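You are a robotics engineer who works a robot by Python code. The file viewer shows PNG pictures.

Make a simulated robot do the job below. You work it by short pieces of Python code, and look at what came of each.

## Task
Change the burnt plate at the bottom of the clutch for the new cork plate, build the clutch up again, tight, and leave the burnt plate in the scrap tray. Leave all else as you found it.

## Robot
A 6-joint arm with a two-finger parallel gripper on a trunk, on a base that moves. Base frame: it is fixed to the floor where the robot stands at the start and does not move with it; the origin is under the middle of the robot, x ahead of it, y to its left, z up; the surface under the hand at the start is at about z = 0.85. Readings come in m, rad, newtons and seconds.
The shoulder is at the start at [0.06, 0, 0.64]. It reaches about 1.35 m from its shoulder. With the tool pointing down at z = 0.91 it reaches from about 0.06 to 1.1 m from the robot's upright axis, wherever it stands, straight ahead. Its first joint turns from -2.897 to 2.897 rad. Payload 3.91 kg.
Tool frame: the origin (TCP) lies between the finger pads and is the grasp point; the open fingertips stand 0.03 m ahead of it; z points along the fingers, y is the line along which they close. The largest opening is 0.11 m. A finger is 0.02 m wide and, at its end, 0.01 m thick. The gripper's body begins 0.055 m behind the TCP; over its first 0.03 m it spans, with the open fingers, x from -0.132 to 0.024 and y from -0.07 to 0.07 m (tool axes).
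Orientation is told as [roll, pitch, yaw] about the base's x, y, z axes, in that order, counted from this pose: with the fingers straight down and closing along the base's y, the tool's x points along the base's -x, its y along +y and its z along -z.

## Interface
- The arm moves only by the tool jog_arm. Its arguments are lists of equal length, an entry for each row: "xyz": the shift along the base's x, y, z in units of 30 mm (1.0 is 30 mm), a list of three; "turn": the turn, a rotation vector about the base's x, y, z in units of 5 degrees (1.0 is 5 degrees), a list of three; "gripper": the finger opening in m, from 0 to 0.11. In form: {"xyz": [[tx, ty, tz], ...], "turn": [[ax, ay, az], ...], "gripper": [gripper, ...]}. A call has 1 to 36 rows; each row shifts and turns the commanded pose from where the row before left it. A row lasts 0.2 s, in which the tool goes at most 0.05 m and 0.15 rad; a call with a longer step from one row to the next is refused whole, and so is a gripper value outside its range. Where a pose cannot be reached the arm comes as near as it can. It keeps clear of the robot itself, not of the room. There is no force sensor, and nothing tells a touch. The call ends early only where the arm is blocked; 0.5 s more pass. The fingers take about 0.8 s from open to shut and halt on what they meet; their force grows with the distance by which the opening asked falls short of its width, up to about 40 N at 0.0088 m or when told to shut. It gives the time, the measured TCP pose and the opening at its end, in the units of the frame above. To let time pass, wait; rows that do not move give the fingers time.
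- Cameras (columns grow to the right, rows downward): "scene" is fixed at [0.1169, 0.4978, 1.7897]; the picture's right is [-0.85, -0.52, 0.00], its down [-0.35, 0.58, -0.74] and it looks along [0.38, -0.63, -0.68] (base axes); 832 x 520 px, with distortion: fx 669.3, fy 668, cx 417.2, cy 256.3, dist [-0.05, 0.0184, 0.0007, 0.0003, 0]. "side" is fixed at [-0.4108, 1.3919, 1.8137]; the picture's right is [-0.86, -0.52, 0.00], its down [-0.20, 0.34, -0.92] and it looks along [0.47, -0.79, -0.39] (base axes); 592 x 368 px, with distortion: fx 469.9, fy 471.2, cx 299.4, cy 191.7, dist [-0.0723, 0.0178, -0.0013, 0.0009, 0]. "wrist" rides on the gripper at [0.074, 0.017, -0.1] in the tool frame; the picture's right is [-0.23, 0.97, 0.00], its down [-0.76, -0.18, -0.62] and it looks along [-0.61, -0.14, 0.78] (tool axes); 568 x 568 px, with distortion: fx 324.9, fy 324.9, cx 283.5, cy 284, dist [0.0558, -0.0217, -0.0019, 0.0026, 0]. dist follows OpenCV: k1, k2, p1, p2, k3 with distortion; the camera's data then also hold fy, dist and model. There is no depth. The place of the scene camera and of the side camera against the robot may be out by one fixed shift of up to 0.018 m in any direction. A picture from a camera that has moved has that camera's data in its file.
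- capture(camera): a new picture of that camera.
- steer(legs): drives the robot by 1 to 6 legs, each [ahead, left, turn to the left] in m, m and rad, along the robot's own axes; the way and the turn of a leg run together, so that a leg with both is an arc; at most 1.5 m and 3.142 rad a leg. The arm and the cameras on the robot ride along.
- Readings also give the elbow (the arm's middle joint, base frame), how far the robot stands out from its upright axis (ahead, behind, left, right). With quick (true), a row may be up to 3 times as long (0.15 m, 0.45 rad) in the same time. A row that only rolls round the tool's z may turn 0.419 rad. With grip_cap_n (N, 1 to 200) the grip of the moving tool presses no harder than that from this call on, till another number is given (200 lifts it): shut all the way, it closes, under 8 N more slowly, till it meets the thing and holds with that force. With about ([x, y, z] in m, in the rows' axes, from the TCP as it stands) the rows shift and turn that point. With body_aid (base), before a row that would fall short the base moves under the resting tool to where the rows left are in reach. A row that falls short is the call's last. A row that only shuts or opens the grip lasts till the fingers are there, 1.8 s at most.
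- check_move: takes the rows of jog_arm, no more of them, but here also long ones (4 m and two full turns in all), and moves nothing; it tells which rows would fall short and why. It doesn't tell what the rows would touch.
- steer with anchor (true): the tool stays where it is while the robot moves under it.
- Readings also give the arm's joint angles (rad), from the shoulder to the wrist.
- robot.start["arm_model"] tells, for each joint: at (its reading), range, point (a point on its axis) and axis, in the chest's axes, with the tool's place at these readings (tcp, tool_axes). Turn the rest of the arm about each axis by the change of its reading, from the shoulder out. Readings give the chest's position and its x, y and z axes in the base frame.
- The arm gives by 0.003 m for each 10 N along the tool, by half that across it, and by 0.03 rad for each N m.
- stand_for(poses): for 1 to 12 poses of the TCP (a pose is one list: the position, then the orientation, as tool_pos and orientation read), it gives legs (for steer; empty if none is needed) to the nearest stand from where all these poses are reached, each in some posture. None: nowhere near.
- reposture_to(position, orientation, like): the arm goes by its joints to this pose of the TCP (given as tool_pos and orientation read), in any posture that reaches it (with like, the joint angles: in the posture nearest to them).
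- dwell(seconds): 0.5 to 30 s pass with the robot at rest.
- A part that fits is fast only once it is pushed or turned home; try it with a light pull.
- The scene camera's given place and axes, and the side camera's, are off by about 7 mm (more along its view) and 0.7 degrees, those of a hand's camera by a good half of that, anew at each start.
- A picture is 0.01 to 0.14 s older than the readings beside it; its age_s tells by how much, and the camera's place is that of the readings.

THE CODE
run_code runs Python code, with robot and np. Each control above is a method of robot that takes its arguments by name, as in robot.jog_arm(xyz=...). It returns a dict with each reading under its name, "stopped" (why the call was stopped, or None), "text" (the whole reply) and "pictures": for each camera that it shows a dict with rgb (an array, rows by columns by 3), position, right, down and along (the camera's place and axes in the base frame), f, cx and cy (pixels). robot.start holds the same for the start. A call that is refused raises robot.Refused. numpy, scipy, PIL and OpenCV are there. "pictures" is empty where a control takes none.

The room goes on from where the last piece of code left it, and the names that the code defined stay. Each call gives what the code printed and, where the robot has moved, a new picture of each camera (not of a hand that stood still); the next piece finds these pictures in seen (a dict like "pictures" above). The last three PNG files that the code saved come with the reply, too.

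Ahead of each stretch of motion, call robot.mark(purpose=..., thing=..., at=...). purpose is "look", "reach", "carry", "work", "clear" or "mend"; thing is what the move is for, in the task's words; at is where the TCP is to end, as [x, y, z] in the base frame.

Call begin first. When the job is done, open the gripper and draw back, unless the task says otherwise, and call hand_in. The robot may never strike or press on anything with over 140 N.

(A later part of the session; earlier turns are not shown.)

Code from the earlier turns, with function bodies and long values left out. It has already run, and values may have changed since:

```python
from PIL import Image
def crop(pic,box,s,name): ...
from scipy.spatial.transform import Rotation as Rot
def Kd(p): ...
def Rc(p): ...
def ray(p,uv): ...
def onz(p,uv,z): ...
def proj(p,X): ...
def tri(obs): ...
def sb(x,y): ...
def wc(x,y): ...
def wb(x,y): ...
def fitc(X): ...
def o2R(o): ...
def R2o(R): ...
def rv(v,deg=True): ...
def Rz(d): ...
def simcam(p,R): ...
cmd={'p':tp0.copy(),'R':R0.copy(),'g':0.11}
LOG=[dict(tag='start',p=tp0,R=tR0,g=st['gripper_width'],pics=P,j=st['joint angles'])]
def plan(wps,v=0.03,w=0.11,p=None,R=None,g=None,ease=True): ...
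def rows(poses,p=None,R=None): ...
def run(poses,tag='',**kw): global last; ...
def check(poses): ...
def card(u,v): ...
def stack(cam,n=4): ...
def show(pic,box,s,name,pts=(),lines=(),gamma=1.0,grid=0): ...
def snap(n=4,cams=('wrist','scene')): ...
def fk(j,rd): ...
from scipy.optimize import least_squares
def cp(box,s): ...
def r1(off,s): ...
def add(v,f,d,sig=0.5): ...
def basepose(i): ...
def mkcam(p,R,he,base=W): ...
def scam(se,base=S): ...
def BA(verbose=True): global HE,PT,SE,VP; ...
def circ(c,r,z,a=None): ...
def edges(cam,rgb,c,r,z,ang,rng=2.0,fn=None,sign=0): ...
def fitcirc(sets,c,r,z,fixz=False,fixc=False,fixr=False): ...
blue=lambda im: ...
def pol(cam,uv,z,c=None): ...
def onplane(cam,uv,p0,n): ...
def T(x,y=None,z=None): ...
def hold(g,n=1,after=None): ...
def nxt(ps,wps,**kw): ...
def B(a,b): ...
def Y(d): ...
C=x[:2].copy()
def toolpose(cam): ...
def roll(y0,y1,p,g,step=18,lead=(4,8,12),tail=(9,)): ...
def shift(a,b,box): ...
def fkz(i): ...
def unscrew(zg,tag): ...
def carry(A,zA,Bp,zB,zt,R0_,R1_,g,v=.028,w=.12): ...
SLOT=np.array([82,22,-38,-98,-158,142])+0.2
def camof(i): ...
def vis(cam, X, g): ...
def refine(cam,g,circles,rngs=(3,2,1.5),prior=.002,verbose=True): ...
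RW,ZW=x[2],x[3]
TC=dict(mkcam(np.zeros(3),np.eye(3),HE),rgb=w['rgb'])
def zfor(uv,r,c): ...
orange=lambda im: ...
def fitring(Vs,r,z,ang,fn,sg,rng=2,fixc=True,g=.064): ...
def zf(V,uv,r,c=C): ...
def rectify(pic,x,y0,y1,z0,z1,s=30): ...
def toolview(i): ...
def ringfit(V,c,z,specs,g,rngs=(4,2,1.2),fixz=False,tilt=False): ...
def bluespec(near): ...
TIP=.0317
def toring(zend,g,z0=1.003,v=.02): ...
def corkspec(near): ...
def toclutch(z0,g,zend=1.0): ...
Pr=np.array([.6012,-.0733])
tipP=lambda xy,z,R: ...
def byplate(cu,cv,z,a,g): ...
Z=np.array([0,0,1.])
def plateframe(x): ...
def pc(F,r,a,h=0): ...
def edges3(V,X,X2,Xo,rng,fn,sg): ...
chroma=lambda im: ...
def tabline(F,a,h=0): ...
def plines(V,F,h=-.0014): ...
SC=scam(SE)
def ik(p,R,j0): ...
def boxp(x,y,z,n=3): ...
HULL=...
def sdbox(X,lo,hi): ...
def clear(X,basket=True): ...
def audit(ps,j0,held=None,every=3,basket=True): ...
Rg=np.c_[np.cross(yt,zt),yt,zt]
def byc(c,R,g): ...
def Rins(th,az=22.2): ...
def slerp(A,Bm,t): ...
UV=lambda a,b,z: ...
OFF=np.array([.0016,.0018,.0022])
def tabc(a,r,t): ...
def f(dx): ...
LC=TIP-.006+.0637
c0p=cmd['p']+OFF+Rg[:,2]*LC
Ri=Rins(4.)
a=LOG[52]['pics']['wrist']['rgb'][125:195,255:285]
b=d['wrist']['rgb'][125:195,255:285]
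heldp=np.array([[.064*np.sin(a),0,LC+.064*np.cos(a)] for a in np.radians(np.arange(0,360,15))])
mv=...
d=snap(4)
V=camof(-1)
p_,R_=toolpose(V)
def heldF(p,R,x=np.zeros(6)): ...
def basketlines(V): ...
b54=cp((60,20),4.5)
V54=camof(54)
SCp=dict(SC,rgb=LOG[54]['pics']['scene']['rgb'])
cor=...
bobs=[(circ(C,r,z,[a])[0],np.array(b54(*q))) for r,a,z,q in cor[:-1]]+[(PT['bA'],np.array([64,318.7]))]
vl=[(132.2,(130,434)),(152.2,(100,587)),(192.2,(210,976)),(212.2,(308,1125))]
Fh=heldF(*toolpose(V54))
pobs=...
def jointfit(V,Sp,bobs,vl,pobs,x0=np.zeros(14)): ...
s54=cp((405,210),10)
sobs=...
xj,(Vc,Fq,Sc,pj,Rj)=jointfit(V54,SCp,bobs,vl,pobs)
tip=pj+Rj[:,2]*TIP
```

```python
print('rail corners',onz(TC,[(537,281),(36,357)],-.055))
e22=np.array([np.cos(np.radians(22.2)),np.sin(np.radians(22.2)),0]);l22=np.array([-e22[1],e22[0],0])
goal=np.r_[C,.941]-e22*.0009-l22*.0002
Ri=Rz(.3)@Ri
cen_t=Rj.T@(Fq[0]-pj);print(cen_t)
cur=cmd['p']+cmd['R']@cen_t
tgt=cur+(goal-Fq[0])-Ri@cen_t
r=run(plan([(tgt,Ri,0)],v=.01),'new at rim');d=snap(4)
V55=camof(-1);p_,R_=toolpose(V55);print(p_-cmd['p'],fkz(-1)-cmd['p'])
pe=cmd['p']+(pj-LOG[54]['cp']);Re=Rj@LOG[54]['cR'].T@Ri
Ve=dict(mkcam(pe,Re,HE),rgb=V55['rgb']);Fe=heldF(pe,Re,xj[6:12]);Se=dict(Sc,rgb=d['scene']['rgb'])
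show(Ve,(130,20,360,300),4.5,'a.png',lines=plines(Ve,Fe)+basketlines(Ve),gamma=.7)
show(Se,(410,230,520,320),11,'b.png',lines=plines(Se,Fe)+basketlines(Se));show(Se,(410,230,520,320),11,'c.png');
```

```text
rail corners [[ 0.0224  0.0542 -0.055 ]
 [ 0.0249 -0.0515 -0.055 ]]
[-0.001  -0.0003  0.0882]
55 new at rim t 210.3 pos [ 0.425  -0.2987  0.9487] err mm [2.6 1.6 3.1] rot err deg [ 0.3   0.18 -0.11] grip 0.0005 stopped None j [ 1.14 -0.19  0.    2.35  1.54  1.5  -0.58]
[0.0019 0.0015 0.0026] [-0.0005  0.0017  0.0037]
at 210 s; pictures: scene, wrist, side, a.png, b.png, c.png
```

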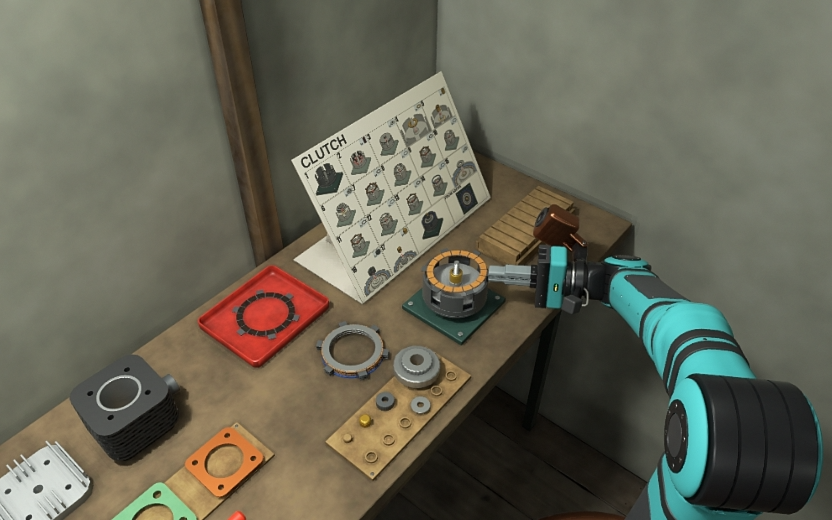

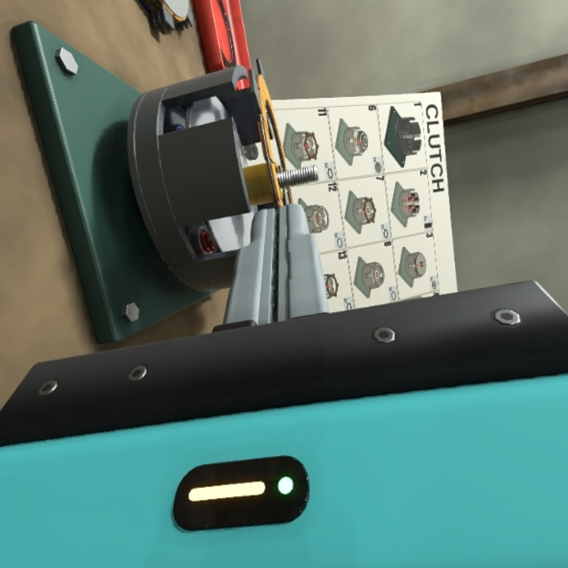

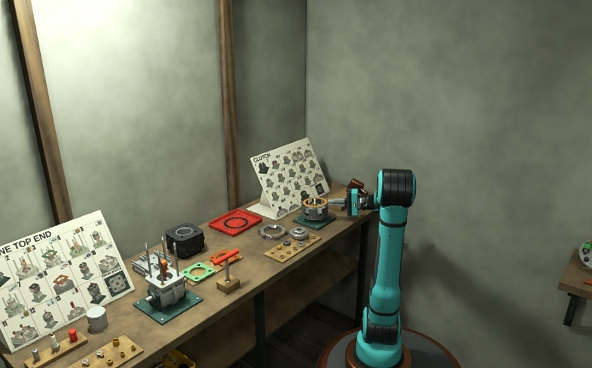

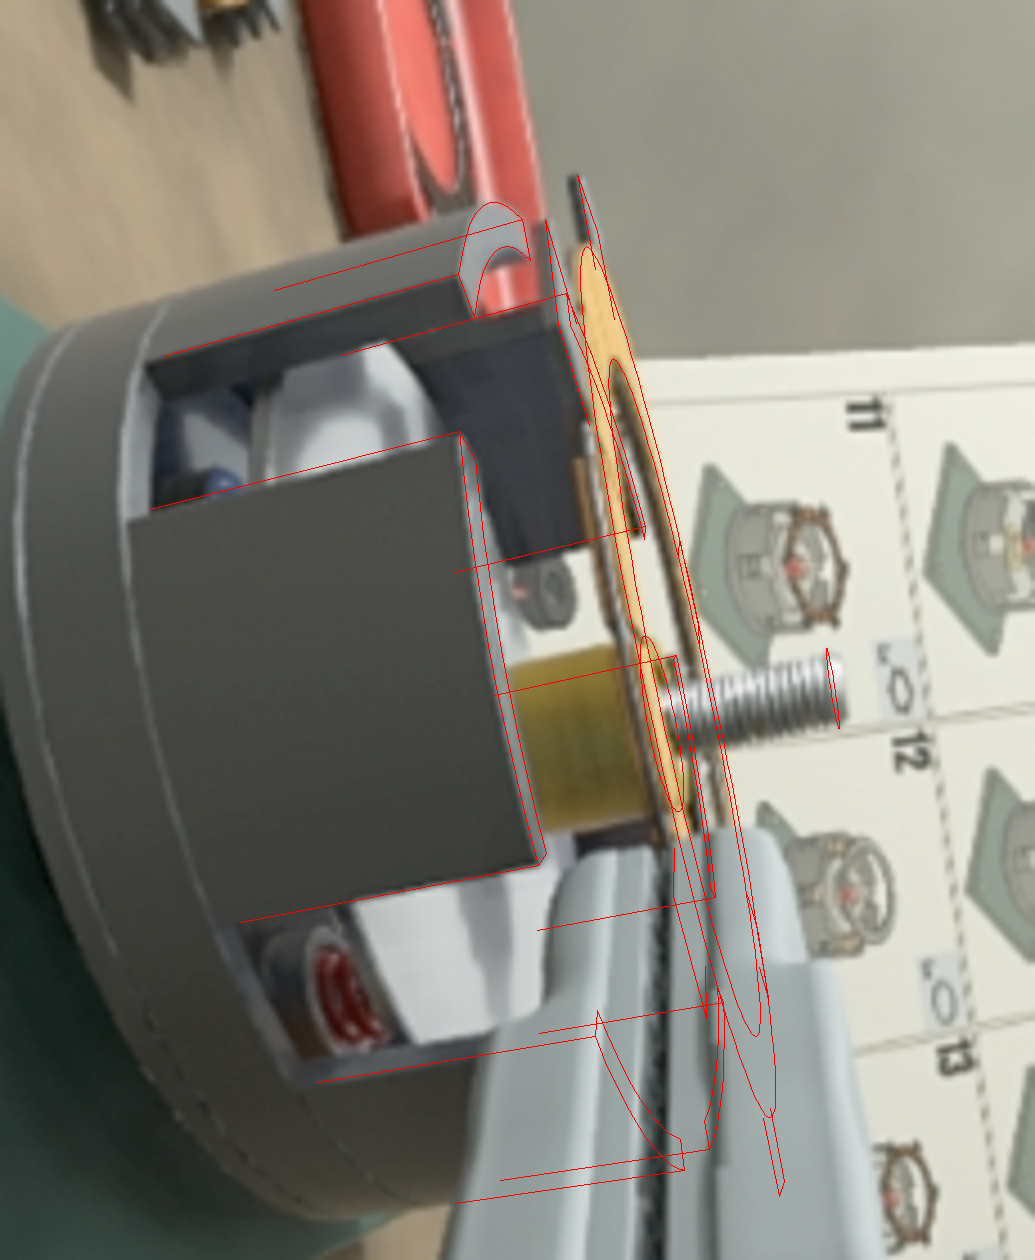

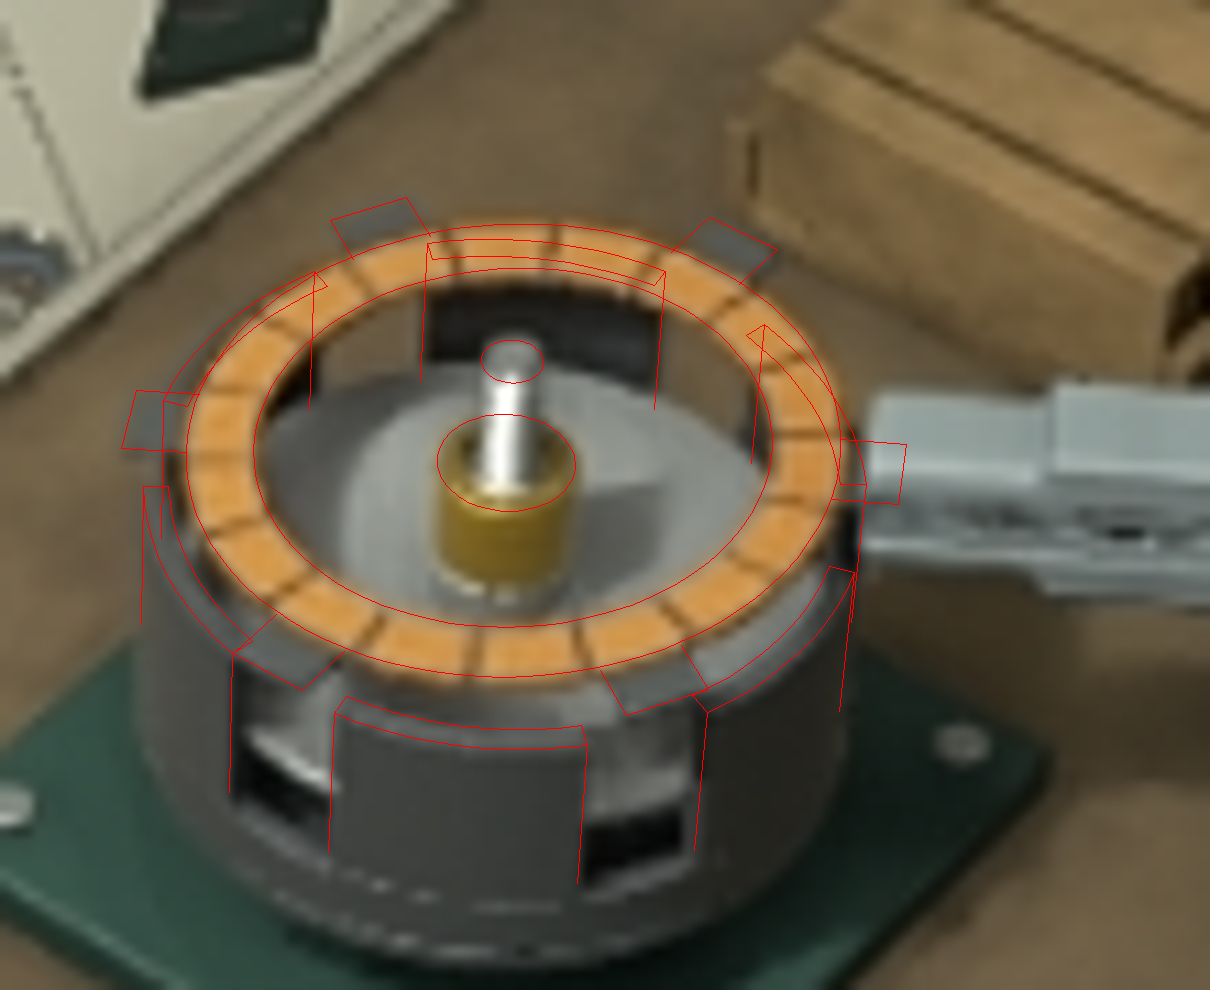

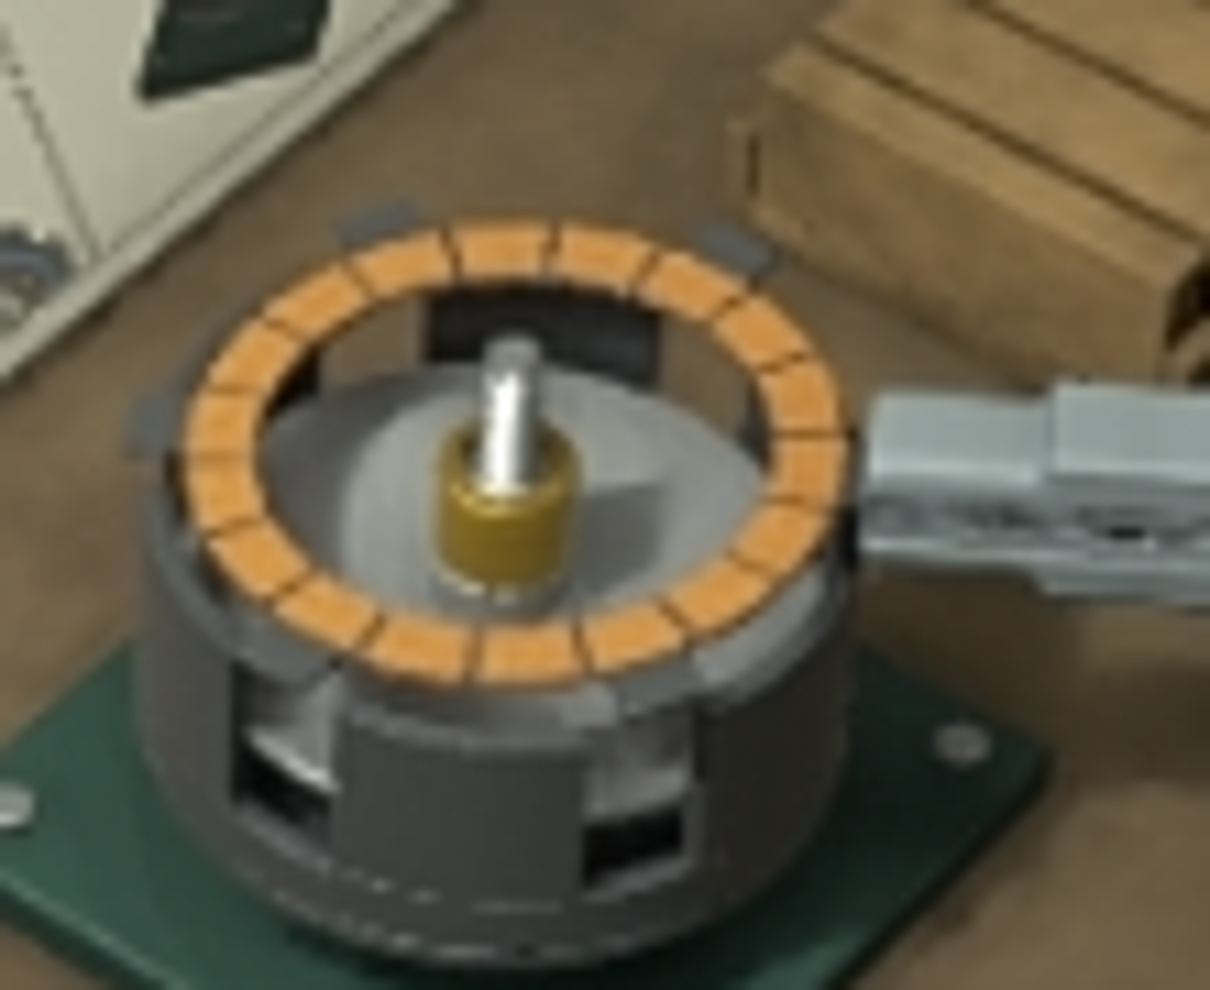

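```python
import inspect
print(cmd, OFF)
print({k:(v_ if k not in('pictures','text') else '...') for k,v_ in last.items()})
print('heldF',heldF)
print('xj',xj)
print([ (i,l['tag']) for i,l in enumerate(LOG)])
d=snap(3)
show(d['wrist'],(0,0,568,568),1.7,'w.png',gamma=.8)
print(proj(SC,np.r_[C,.92][None]))
uv=proj(SC,np.r_[C,.92][None])[0]
box=(int(uv[0]-70),int(uv[1]-60),int(uv[0]+70),int(uv[1]+60))
show(d['scene'],box,7,'s.png',gamma=.8)
show(d['scene'],(0,0,832,520),1.5,'s2.png')
```

```text
{'p': array([ 0.4224, -0.3003,  0.9456]), 'R': array([[-0.3827,  0.0644,  0.9216],
       [ 0.9239,  0.0267,  0.3818],
       [ 0.    ,  0.9976, -0.0698]]), 'g': np.float64(0.0)} [0.0016 0.0018 0.0022]
{'stopped': None, 'text': '...', 'clock': 210.3, 'tool_pos': [0.425, -0.2987, 0.9487], 'orientation': [1.5, 0.006, -1.18], 'gripper_width': 0.0005, 'joint angles': [1.138, -0.19, 0.0, 2.353, 1.538, 1.496, -0.585], 'elbow': [0.0313, 0.0583, 1.2296], "joints allow a turn about the tool's z of": [3.491, -2.269], 'robot x, y, heading': [0.0009, -0.0033, 0.002], 'stands out': [0.456, 0.305, 0.305, 0.464], 'chest position': [0.061, -0.0005, 0.6401], 'chest axes': [[1.0, 0.0, -0.0015], [0.0, 1.0, 0.0009], [0.0015, -0.0009, 1.0]], 'pictures': '...'}
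heldF <function heldF at 0x7f731fe27e20>
xj [-0.0015  0.0001 -0.0001 -0.0011  0.0008 -0.0035 -0.0004 -0.0002 -0.0012  0.0026 -0.0097 -0.0047  0.0001  0.0002]
[(0, 'start'), (1, 'card'), (2, 'above cap'), (3, 'grip cap'), (4, 'pull cap'), (5, 'cap over board'), (6, 'set cap'), (7, 'above nut'), (8, 'grip nut'), (9, 'unscrew 1'), (10, 'pull nut'), (11, 'unscrew 2 regrip'), (12, 'unscrew 2'), (13, 'unscrew 3 regrip'), (14, 'unscrew 3'), (15, 'unscrew 4 regrip'), (16, 'unscrew 4'), (17, 'unscrew 5 regrip'), (18, 'unscrew 5'), (19, 'set nut'), (20, 'above washer'), (21, 'grip washer'), (22, 'lift washer'), (23, 'washer down'), (24, 'release washer'), (25, 'grip hub'), (26, 'pull hub'), (27, 'hub up'), (28, 'hub down'), (29, 'release hub'), (30, 'above ring'), (31, 'spread in ring'), (32, 'pull ring'), (33, 'ring down'), (34, 'release ring'), (35, 'above plates'), (36, 'spread in s3'), (37, 'lift L1'), (38, 'L1 down'), (39, 'release L1'), (40, 'above plates 2'), (41, 'spread in s1 s2'), (42, 'lift L2'), (43, 'L2 down'), (44, 'release L2'), (45, 'above burnt'), (46, 'pinch burnt'), (47, 'lift burnt'), (48, 'burnt in tray'), (49, 'release burnt'), (50, 'near new plate'), (51, 'at tab'), (52, 'pinch new'), (53, 'lift new'), (54, 'new over basket'), (55, 'new at rim')]
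[[455.0008 278.3973]]
at 210 s; pictures: w.png, s.png, s2.png
```

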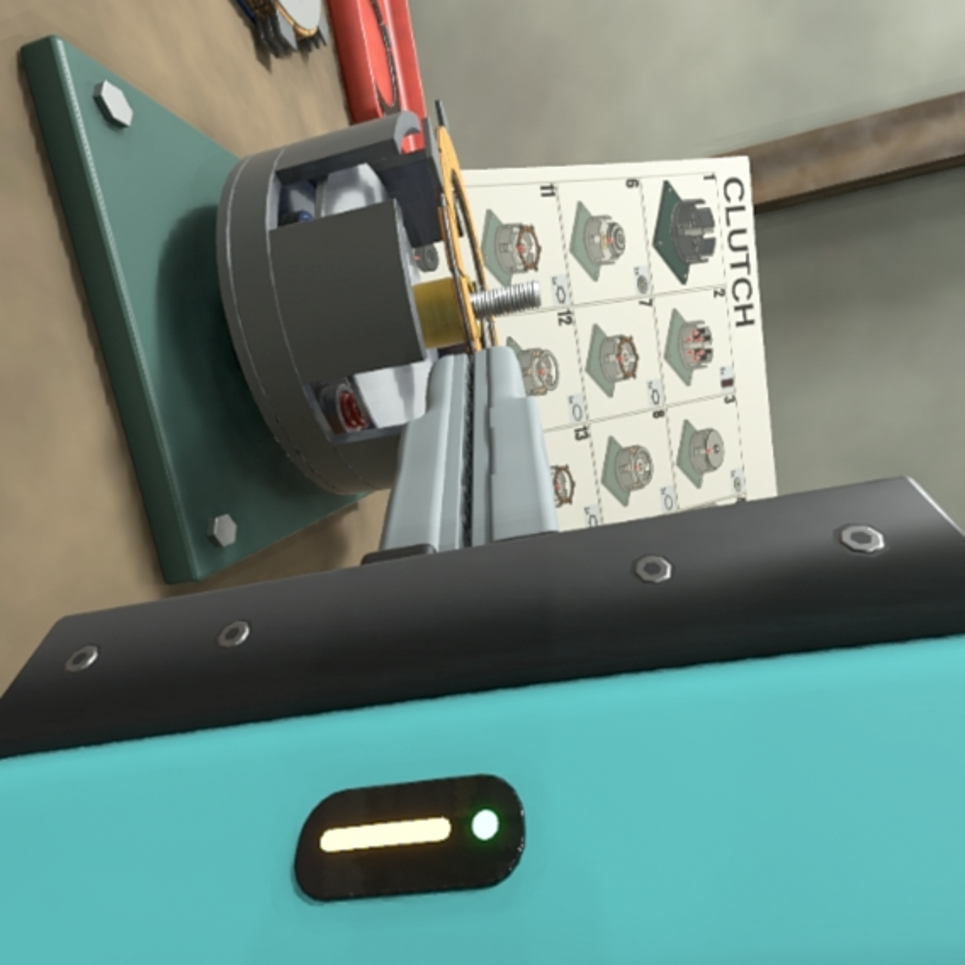

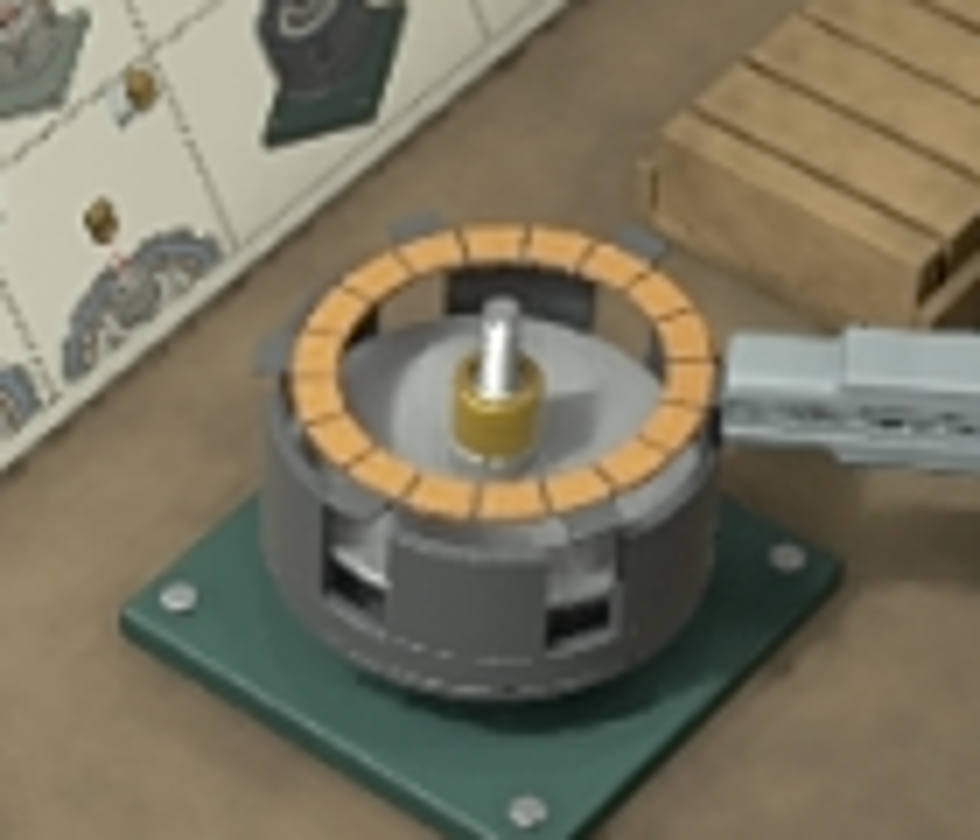

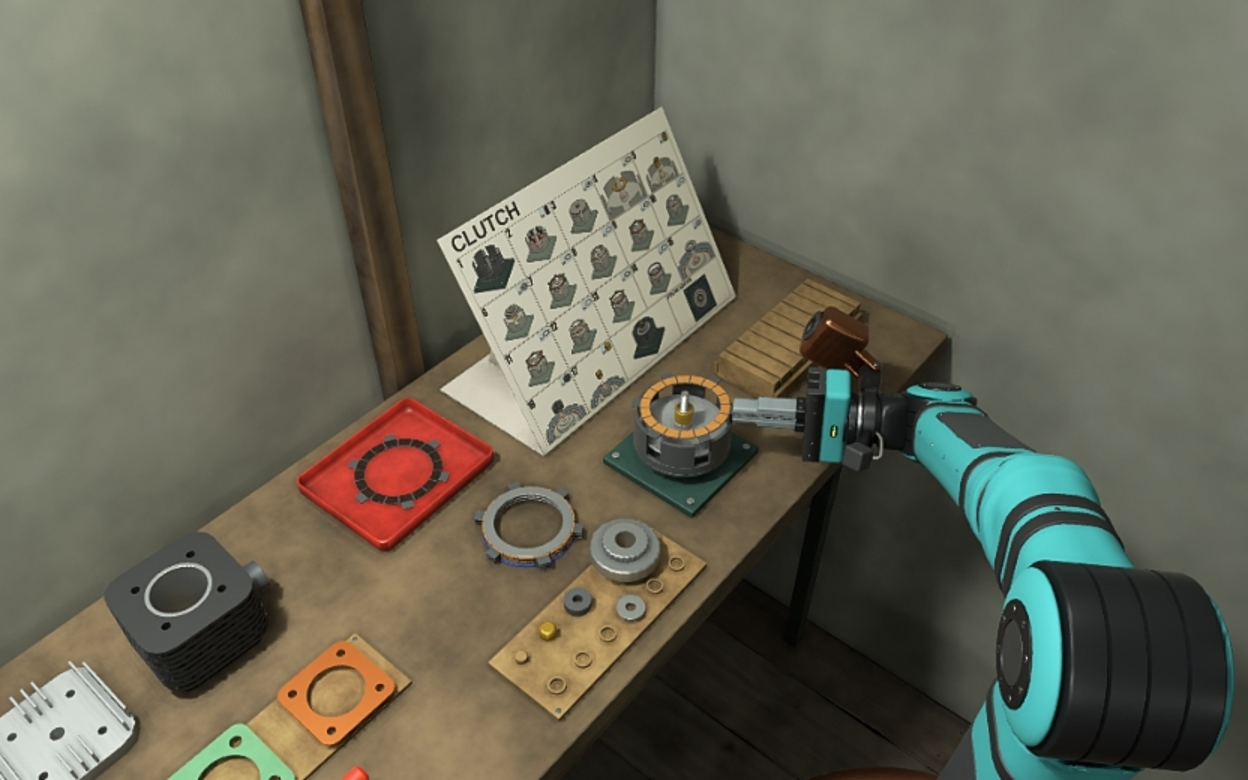

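```python
p0=cmd['p'].copy()
robot.mark(purpose='carry',thing='new cork plate',at=list(p0+[0,0,-.026]))
ps=plan([(p0+[0,0,-.013],None,0)],v=.003)
run(ps,'new in mouth'); d=snap(3)
print('fk-cp',(fkz(-1)-LOG[-1]['cp'])*1e3,(fkz(-2)-LOG[-2]['cp'])*1e3)
a=show(LOG[-2]['pics']['wrist'],(140,30,360,290),3.2,None,gamma=.8);b=show(d['wrist'],(140,30,360,290),3.2,None,gamma=.8)
im=Image.new('RGB',(a.width*2,a.height));im.paste(a,(0,0));im.paste(b,(a.width,0));im.save('w.png')
show(d['scene'],box,7,'s.png',gamma=.8)
```

```text
56 new in mouth t 211.9 pos [ 0.4252 -0.2976  0.9355] err mm [2.8 2.7 2.9] rot err deg [ 0.3   0.18 -0.22] grip 0.0005 stopped None j [ 1.14 -0.18  0.    2.37  1.54  1.49 -0.61]
fk-cp [0.3693 1.8666 3.7607] [-0.4713  1.6993  3.6802]
at 212 s; pictures: scene, wrist, side, w.png, s.png
```

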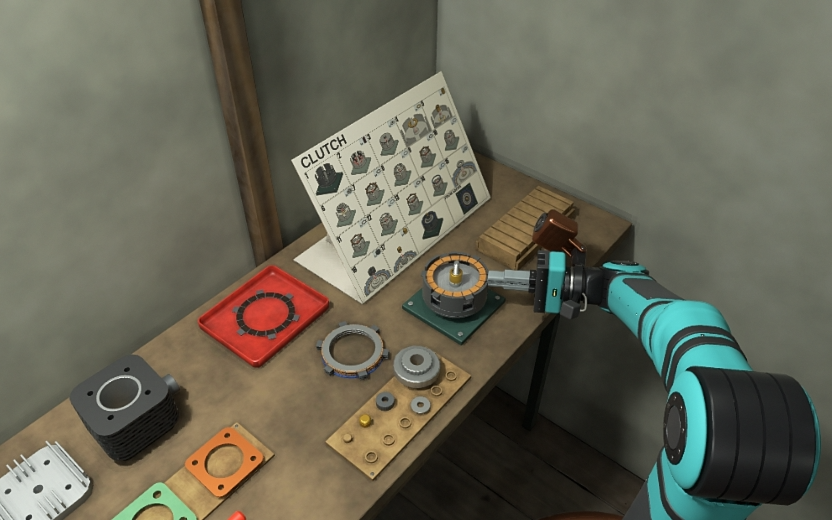

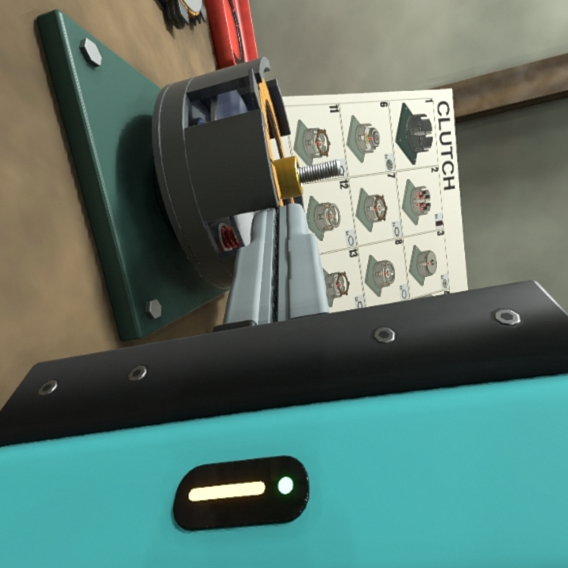

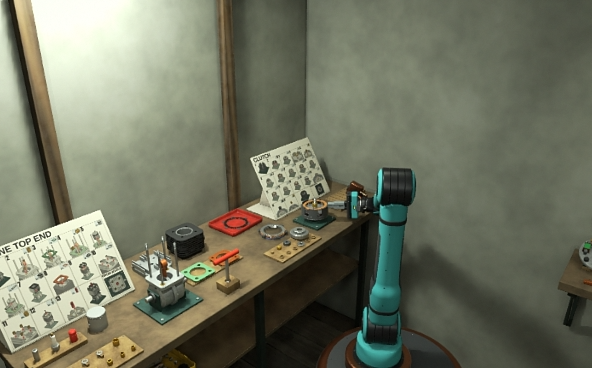

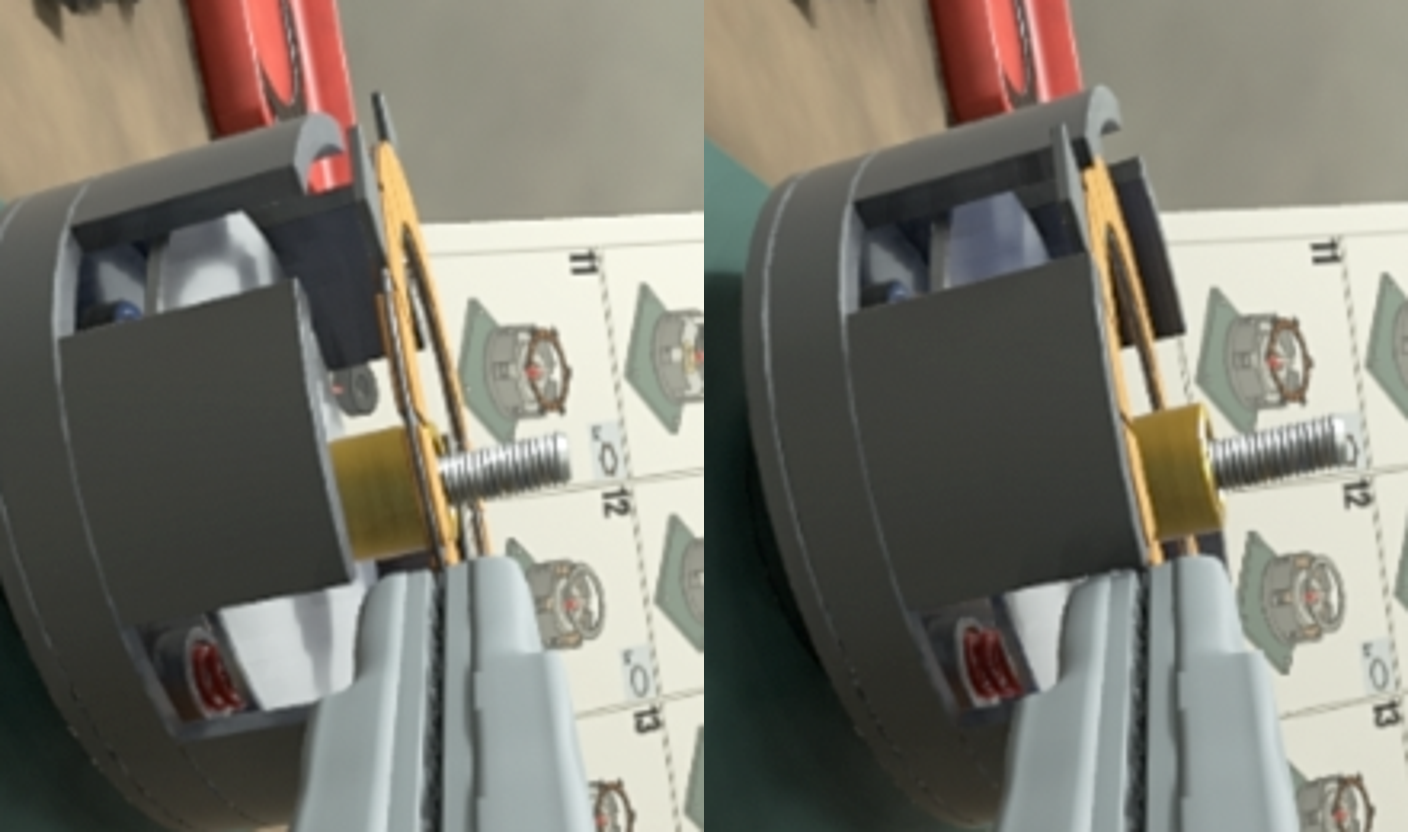

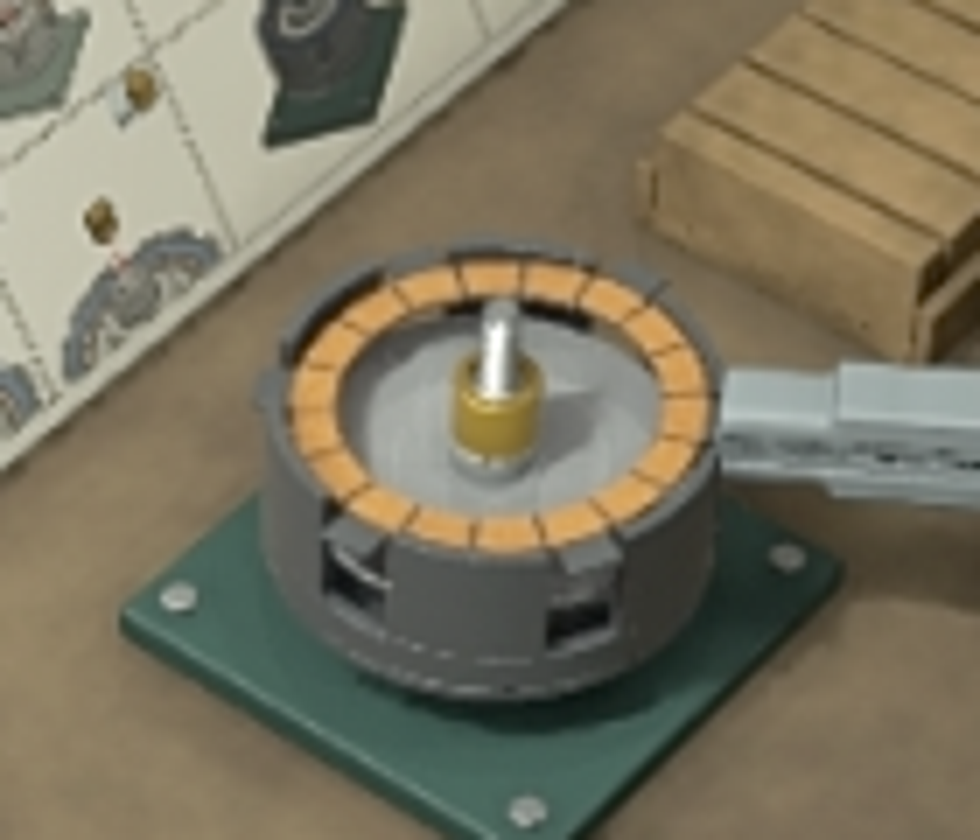

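```python
p1=p0+[0,0,-.0268]-e22*.0003
ps=plan([(p1,None,0)],v=.004)
run(ps,'new down')
print('fk-cp',(fkz(-1)-LOG[-1]['cp'])*1e3)
if last['stopped'] is None:
    robot.mark(purpose='clear',thing='new cork plate',at=list(p1))
    ps=[(p1,cmd['R'],g_) for g_ in (.006,.012,.018,.018)]
    run(ps,'release new')
d=snap(3)
print('fk-cp',(fkz(-1)-LOG[-1]['cp'])*1e3)
show(d['wrist'],(140,30,360,290),3.8,'w.png',gamma=.8)
show(d['scene'],box,7,'s.png',gamma=.8)
```

```text
57 new down t 213.4 pos [ 0.4241 -0.2989  0.9198] err mm [2.  1.6 1. ] rot err deg [ 0.28 -0.07 -0.4 ] grip 0.0005 stopped None j [ 1.14 -0.16  0.    2.39  1.55  1.49 -0.65]
fk-cp [-0.3888  2.2731  2.5225]
58 release new t 214.9 pos [ 0.4252 -0.2983  0.9203] err mm [3.1 2.2 1.5] rot err deg [ 0.16  0.37 -0.22] grip 0.0176 stopped None j [ 1.14 -0.16  0.    2.39  1.54  1.49 -0.65]
fk-cp [-0.4233  2.1739  2.0825]
at 215 s; pictures: scene, wrist, side, w.png, s.png
```

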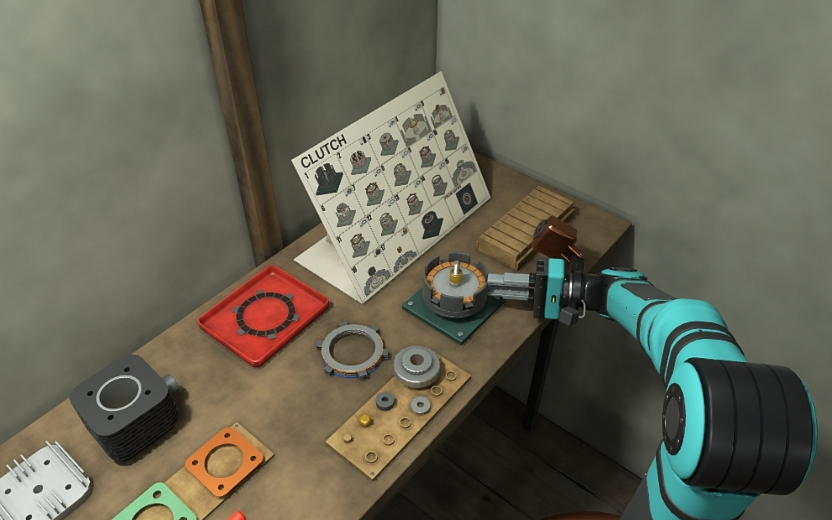

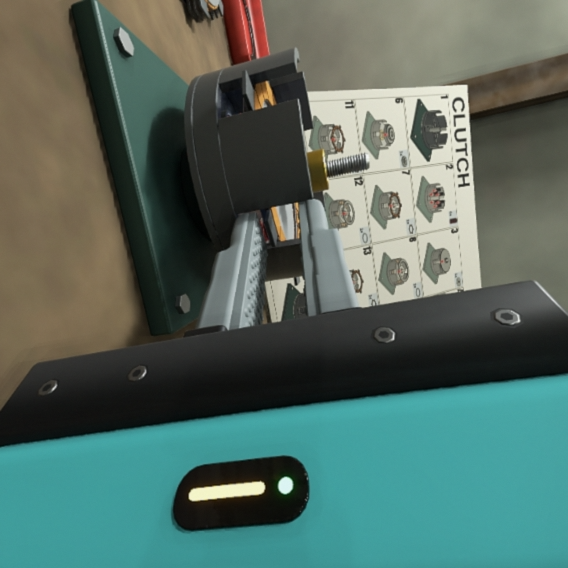

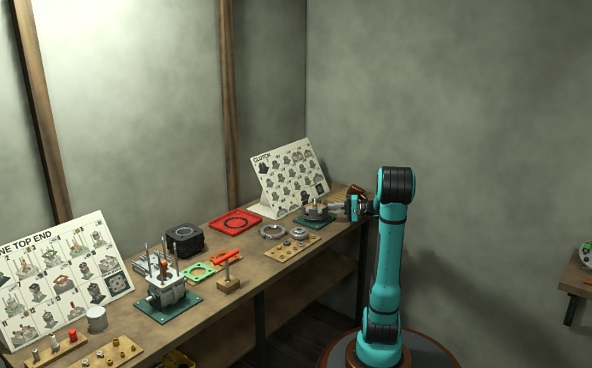

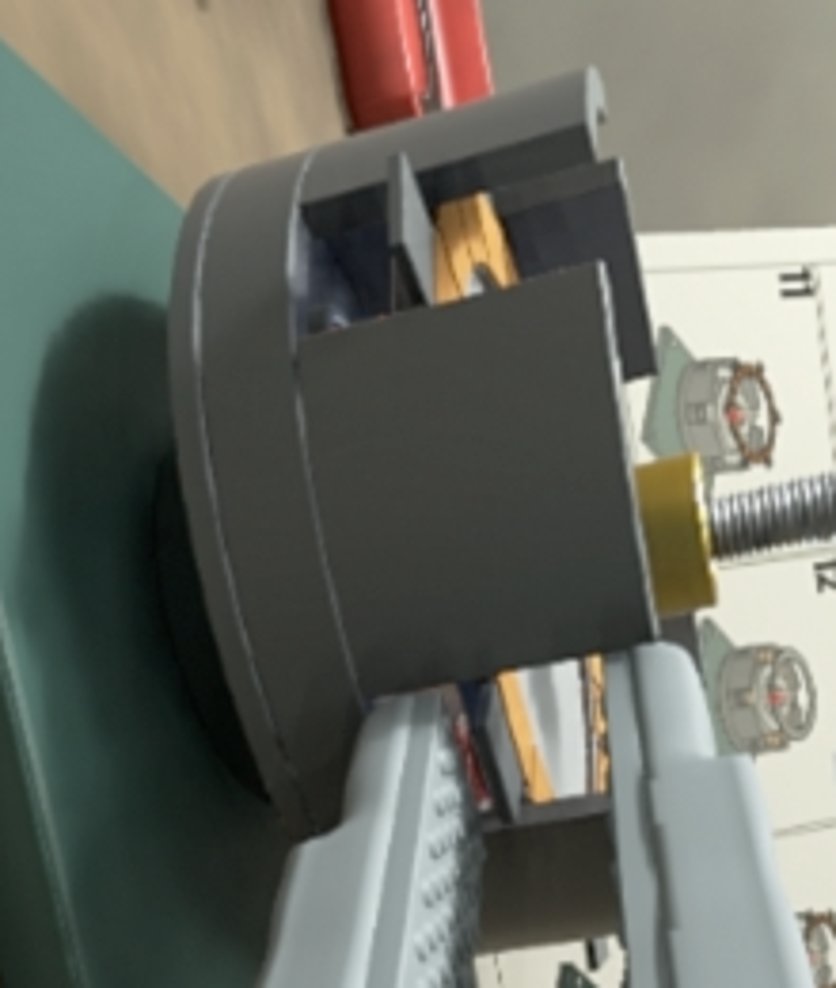

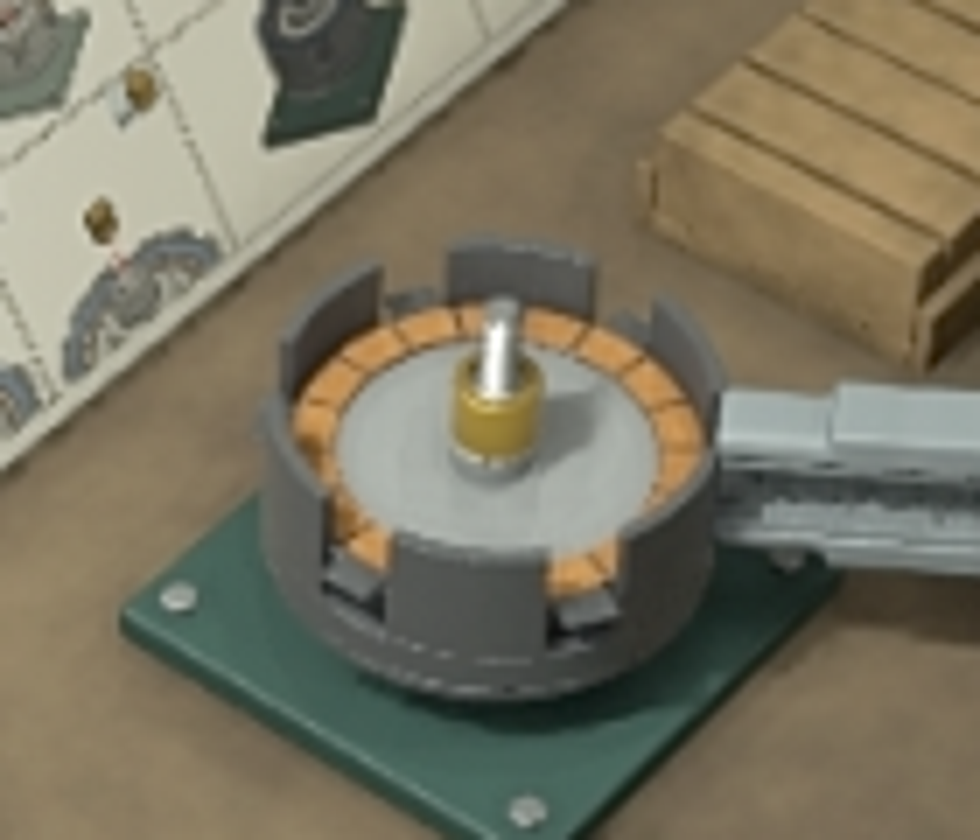

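```python
print(HULL.keys())
OFF=np.array([.0012,.0023,.0021])
R0_=cmd['R'].copy();R1_=Y(-8)
sl=lambda t:rv(Rot.from_matrix(R1_@R0_.T).as_rotvec()*t,False)@R0_
p1=cmd['p'].copy()
ps=plan([(p1-e22*.012,None,.018)],v=.006)
ps=nxt(ps,[(p1-e22*.022+Z*.02,sl(.04),.02),(np.array([.425,-.27,1.0]),sl(.3),.03),(np.array([.50,-.18,1.015]),sl(.68),.045),(T(Pr+[-.02,-.02],.97),sl(.95),.052),(T(Pr,.935),R1_,.052)],v=.03,w=.12)
print(len(ps));audit(ps,np.array(LOG[-1]['j']),every=2);check(ps[:36])
```

```text
dict_keys(['body', 'copper', 'cam', 'wrist'])
20
0 [ 0.417 -0.303  0.919] [ 1.15 -0.15  2.39  1.53  1.51 -0.66] 
2 [ 0.402 -0.309  0.939] [ 1.19 -0.18  2.34  1.44  1.54 -0.62] 
4 [ 0.413 -0.289  0.969] [ 1.12 -0.22  2.25  1.27  1.5  -0.57] 
6 [ 0.425 -0.27   1.   ] [ 1.04 -0.26  2.15  1.08  1.47 -0.5 ] 
8 [ 0.45  -0.24   1.005] [ 0.9  -0.27  2.09  0.9   1.41 -0.45] 
10 [ 0.475 -0.21   1.01 ] [ 0.75 -0.27  2.03  0.71  1.36 -0.37] 
12 [ 0.5   -0.18   1.015] [ 0.59 -0.25  1.96  0.5   1.35 -0.27] 
14 [ 0.532 -0.146  0.996] [ 0.43 -0.21  1.94  0.32  1.32 -0.17] 
16 [ 0.564 -0.112  0.977] [ 0.28 -0.15  1.9   0.15  1.33 -0.08] 
18 [ 0.59  -0.086  0.95 ] [ 0.17 -0.09  1.89  0.04  1.32 -0.02] 
19 [ 0.6   -0.076  0.933] [ 0.14 -0.07  1.9   0.    1.31  0.  ] 
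max joint step 0.1 {'body': (np.float64(0.005), 'table', 1), 'copper': (np.float64(0.013), 'rack', 0), 'cam': (np.float64(0.076), 'table', 0), 'wrist': (np.float64(0.045), 'table', 0), 'fingers': (np.float64(0.005), 'basket', 0)}
every row is in reach
at 215 s; pictures: scene, wrist, side
```

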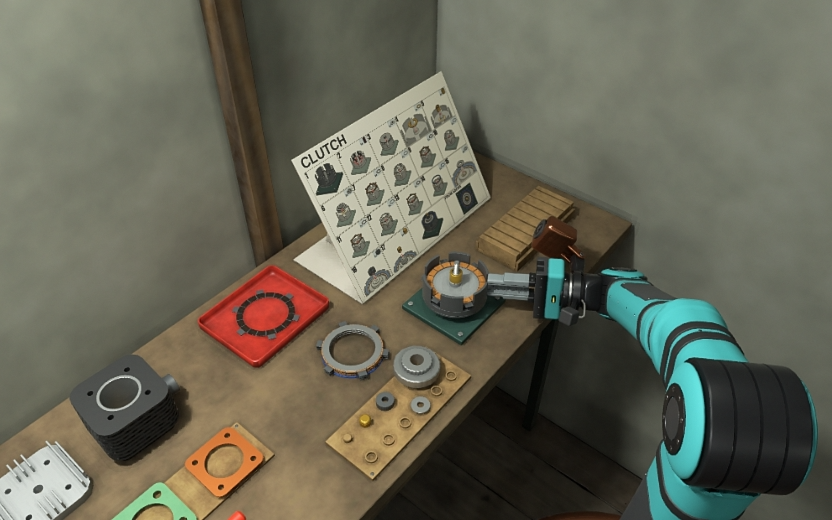

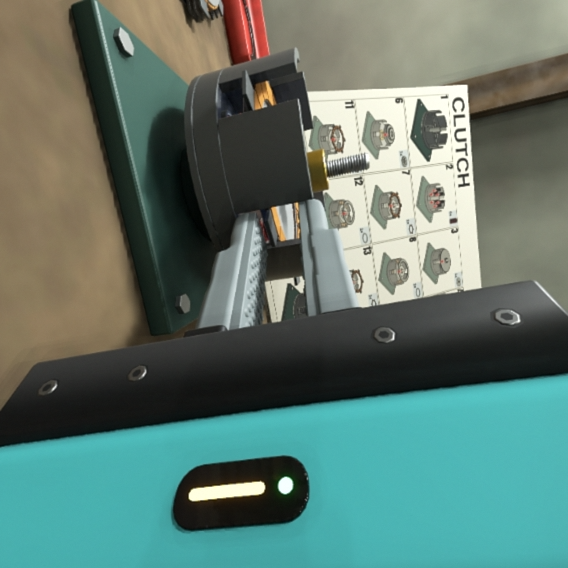

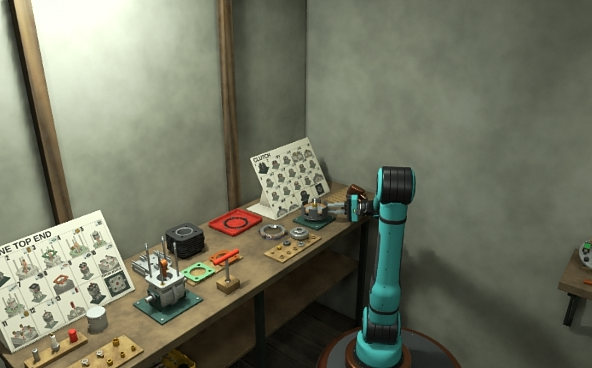

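```python
ps1=plan([(p1-e22*.017+Z*.001,None,.018)],v=.006)
ps=nxt(ps1,[(p1-e22*.026+Z*.024,sl(.04),.02),(np.array([.422,-.272,1.003]),sl(.3),.03),(np.array([.50,-.18,1.015]),sl(.68),.045),(T(Pr+[-.02,-.02],.97),sl(.95),.052),(T(Pr,.93),R1_,.052)],v=.03,w=.12)
print([round(clear(p+OFF+boxp((-.01,.01),(-g/2-.01,g/2+.01),(-.055,.032))@R.T)[0],3) for p,R,g in ps])
robot.mark(purpose='clear',thing='new cork plate',at=list(ps1[-1][0]))
robot.mark(purpose='reach',thing='steel and cork plates',at=list(T(Pr,.888)))
run(ps,'above stack');d=snap(4)
show(d['wrist'],(100,100,468,400),3.6,'w.png',gamma=.8)
show(d['scene'],box,7,'s.png',gamma=.8)
```

```text
[np.float64(0.0), np.float64(0.003), np.float64(0.007), np.float64(0.011), np.float64(0.014), np.float64(0.024), np.float64(0.018), np.float64(0.016), np.float64(0.025), np.float64(0.036), np.float64(0.034), np.float64(0.033), np.float64(0.034), np.float64(0.036), np.float64(0.038), np.float64(0.043), np.float64(0.042), np.float64(0.049), np.float64(0.058), np.float64(0.059), np.float64(0.063), np.float64(0.061), np.float64(0.048)]
59 above stack t 220.8 pos [ 0.6014 -0.0732  0.9293] err mm [1.4 2.4 1.4] rot err deg [-0.11  0.02 -0.25] grip 0.0521 stopped None j [ 0.13 -0.07  0.    1.91 -0.    1.3   0.01]
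at 221 s; pictures: scene, wrist, side, w.png, s.png
```

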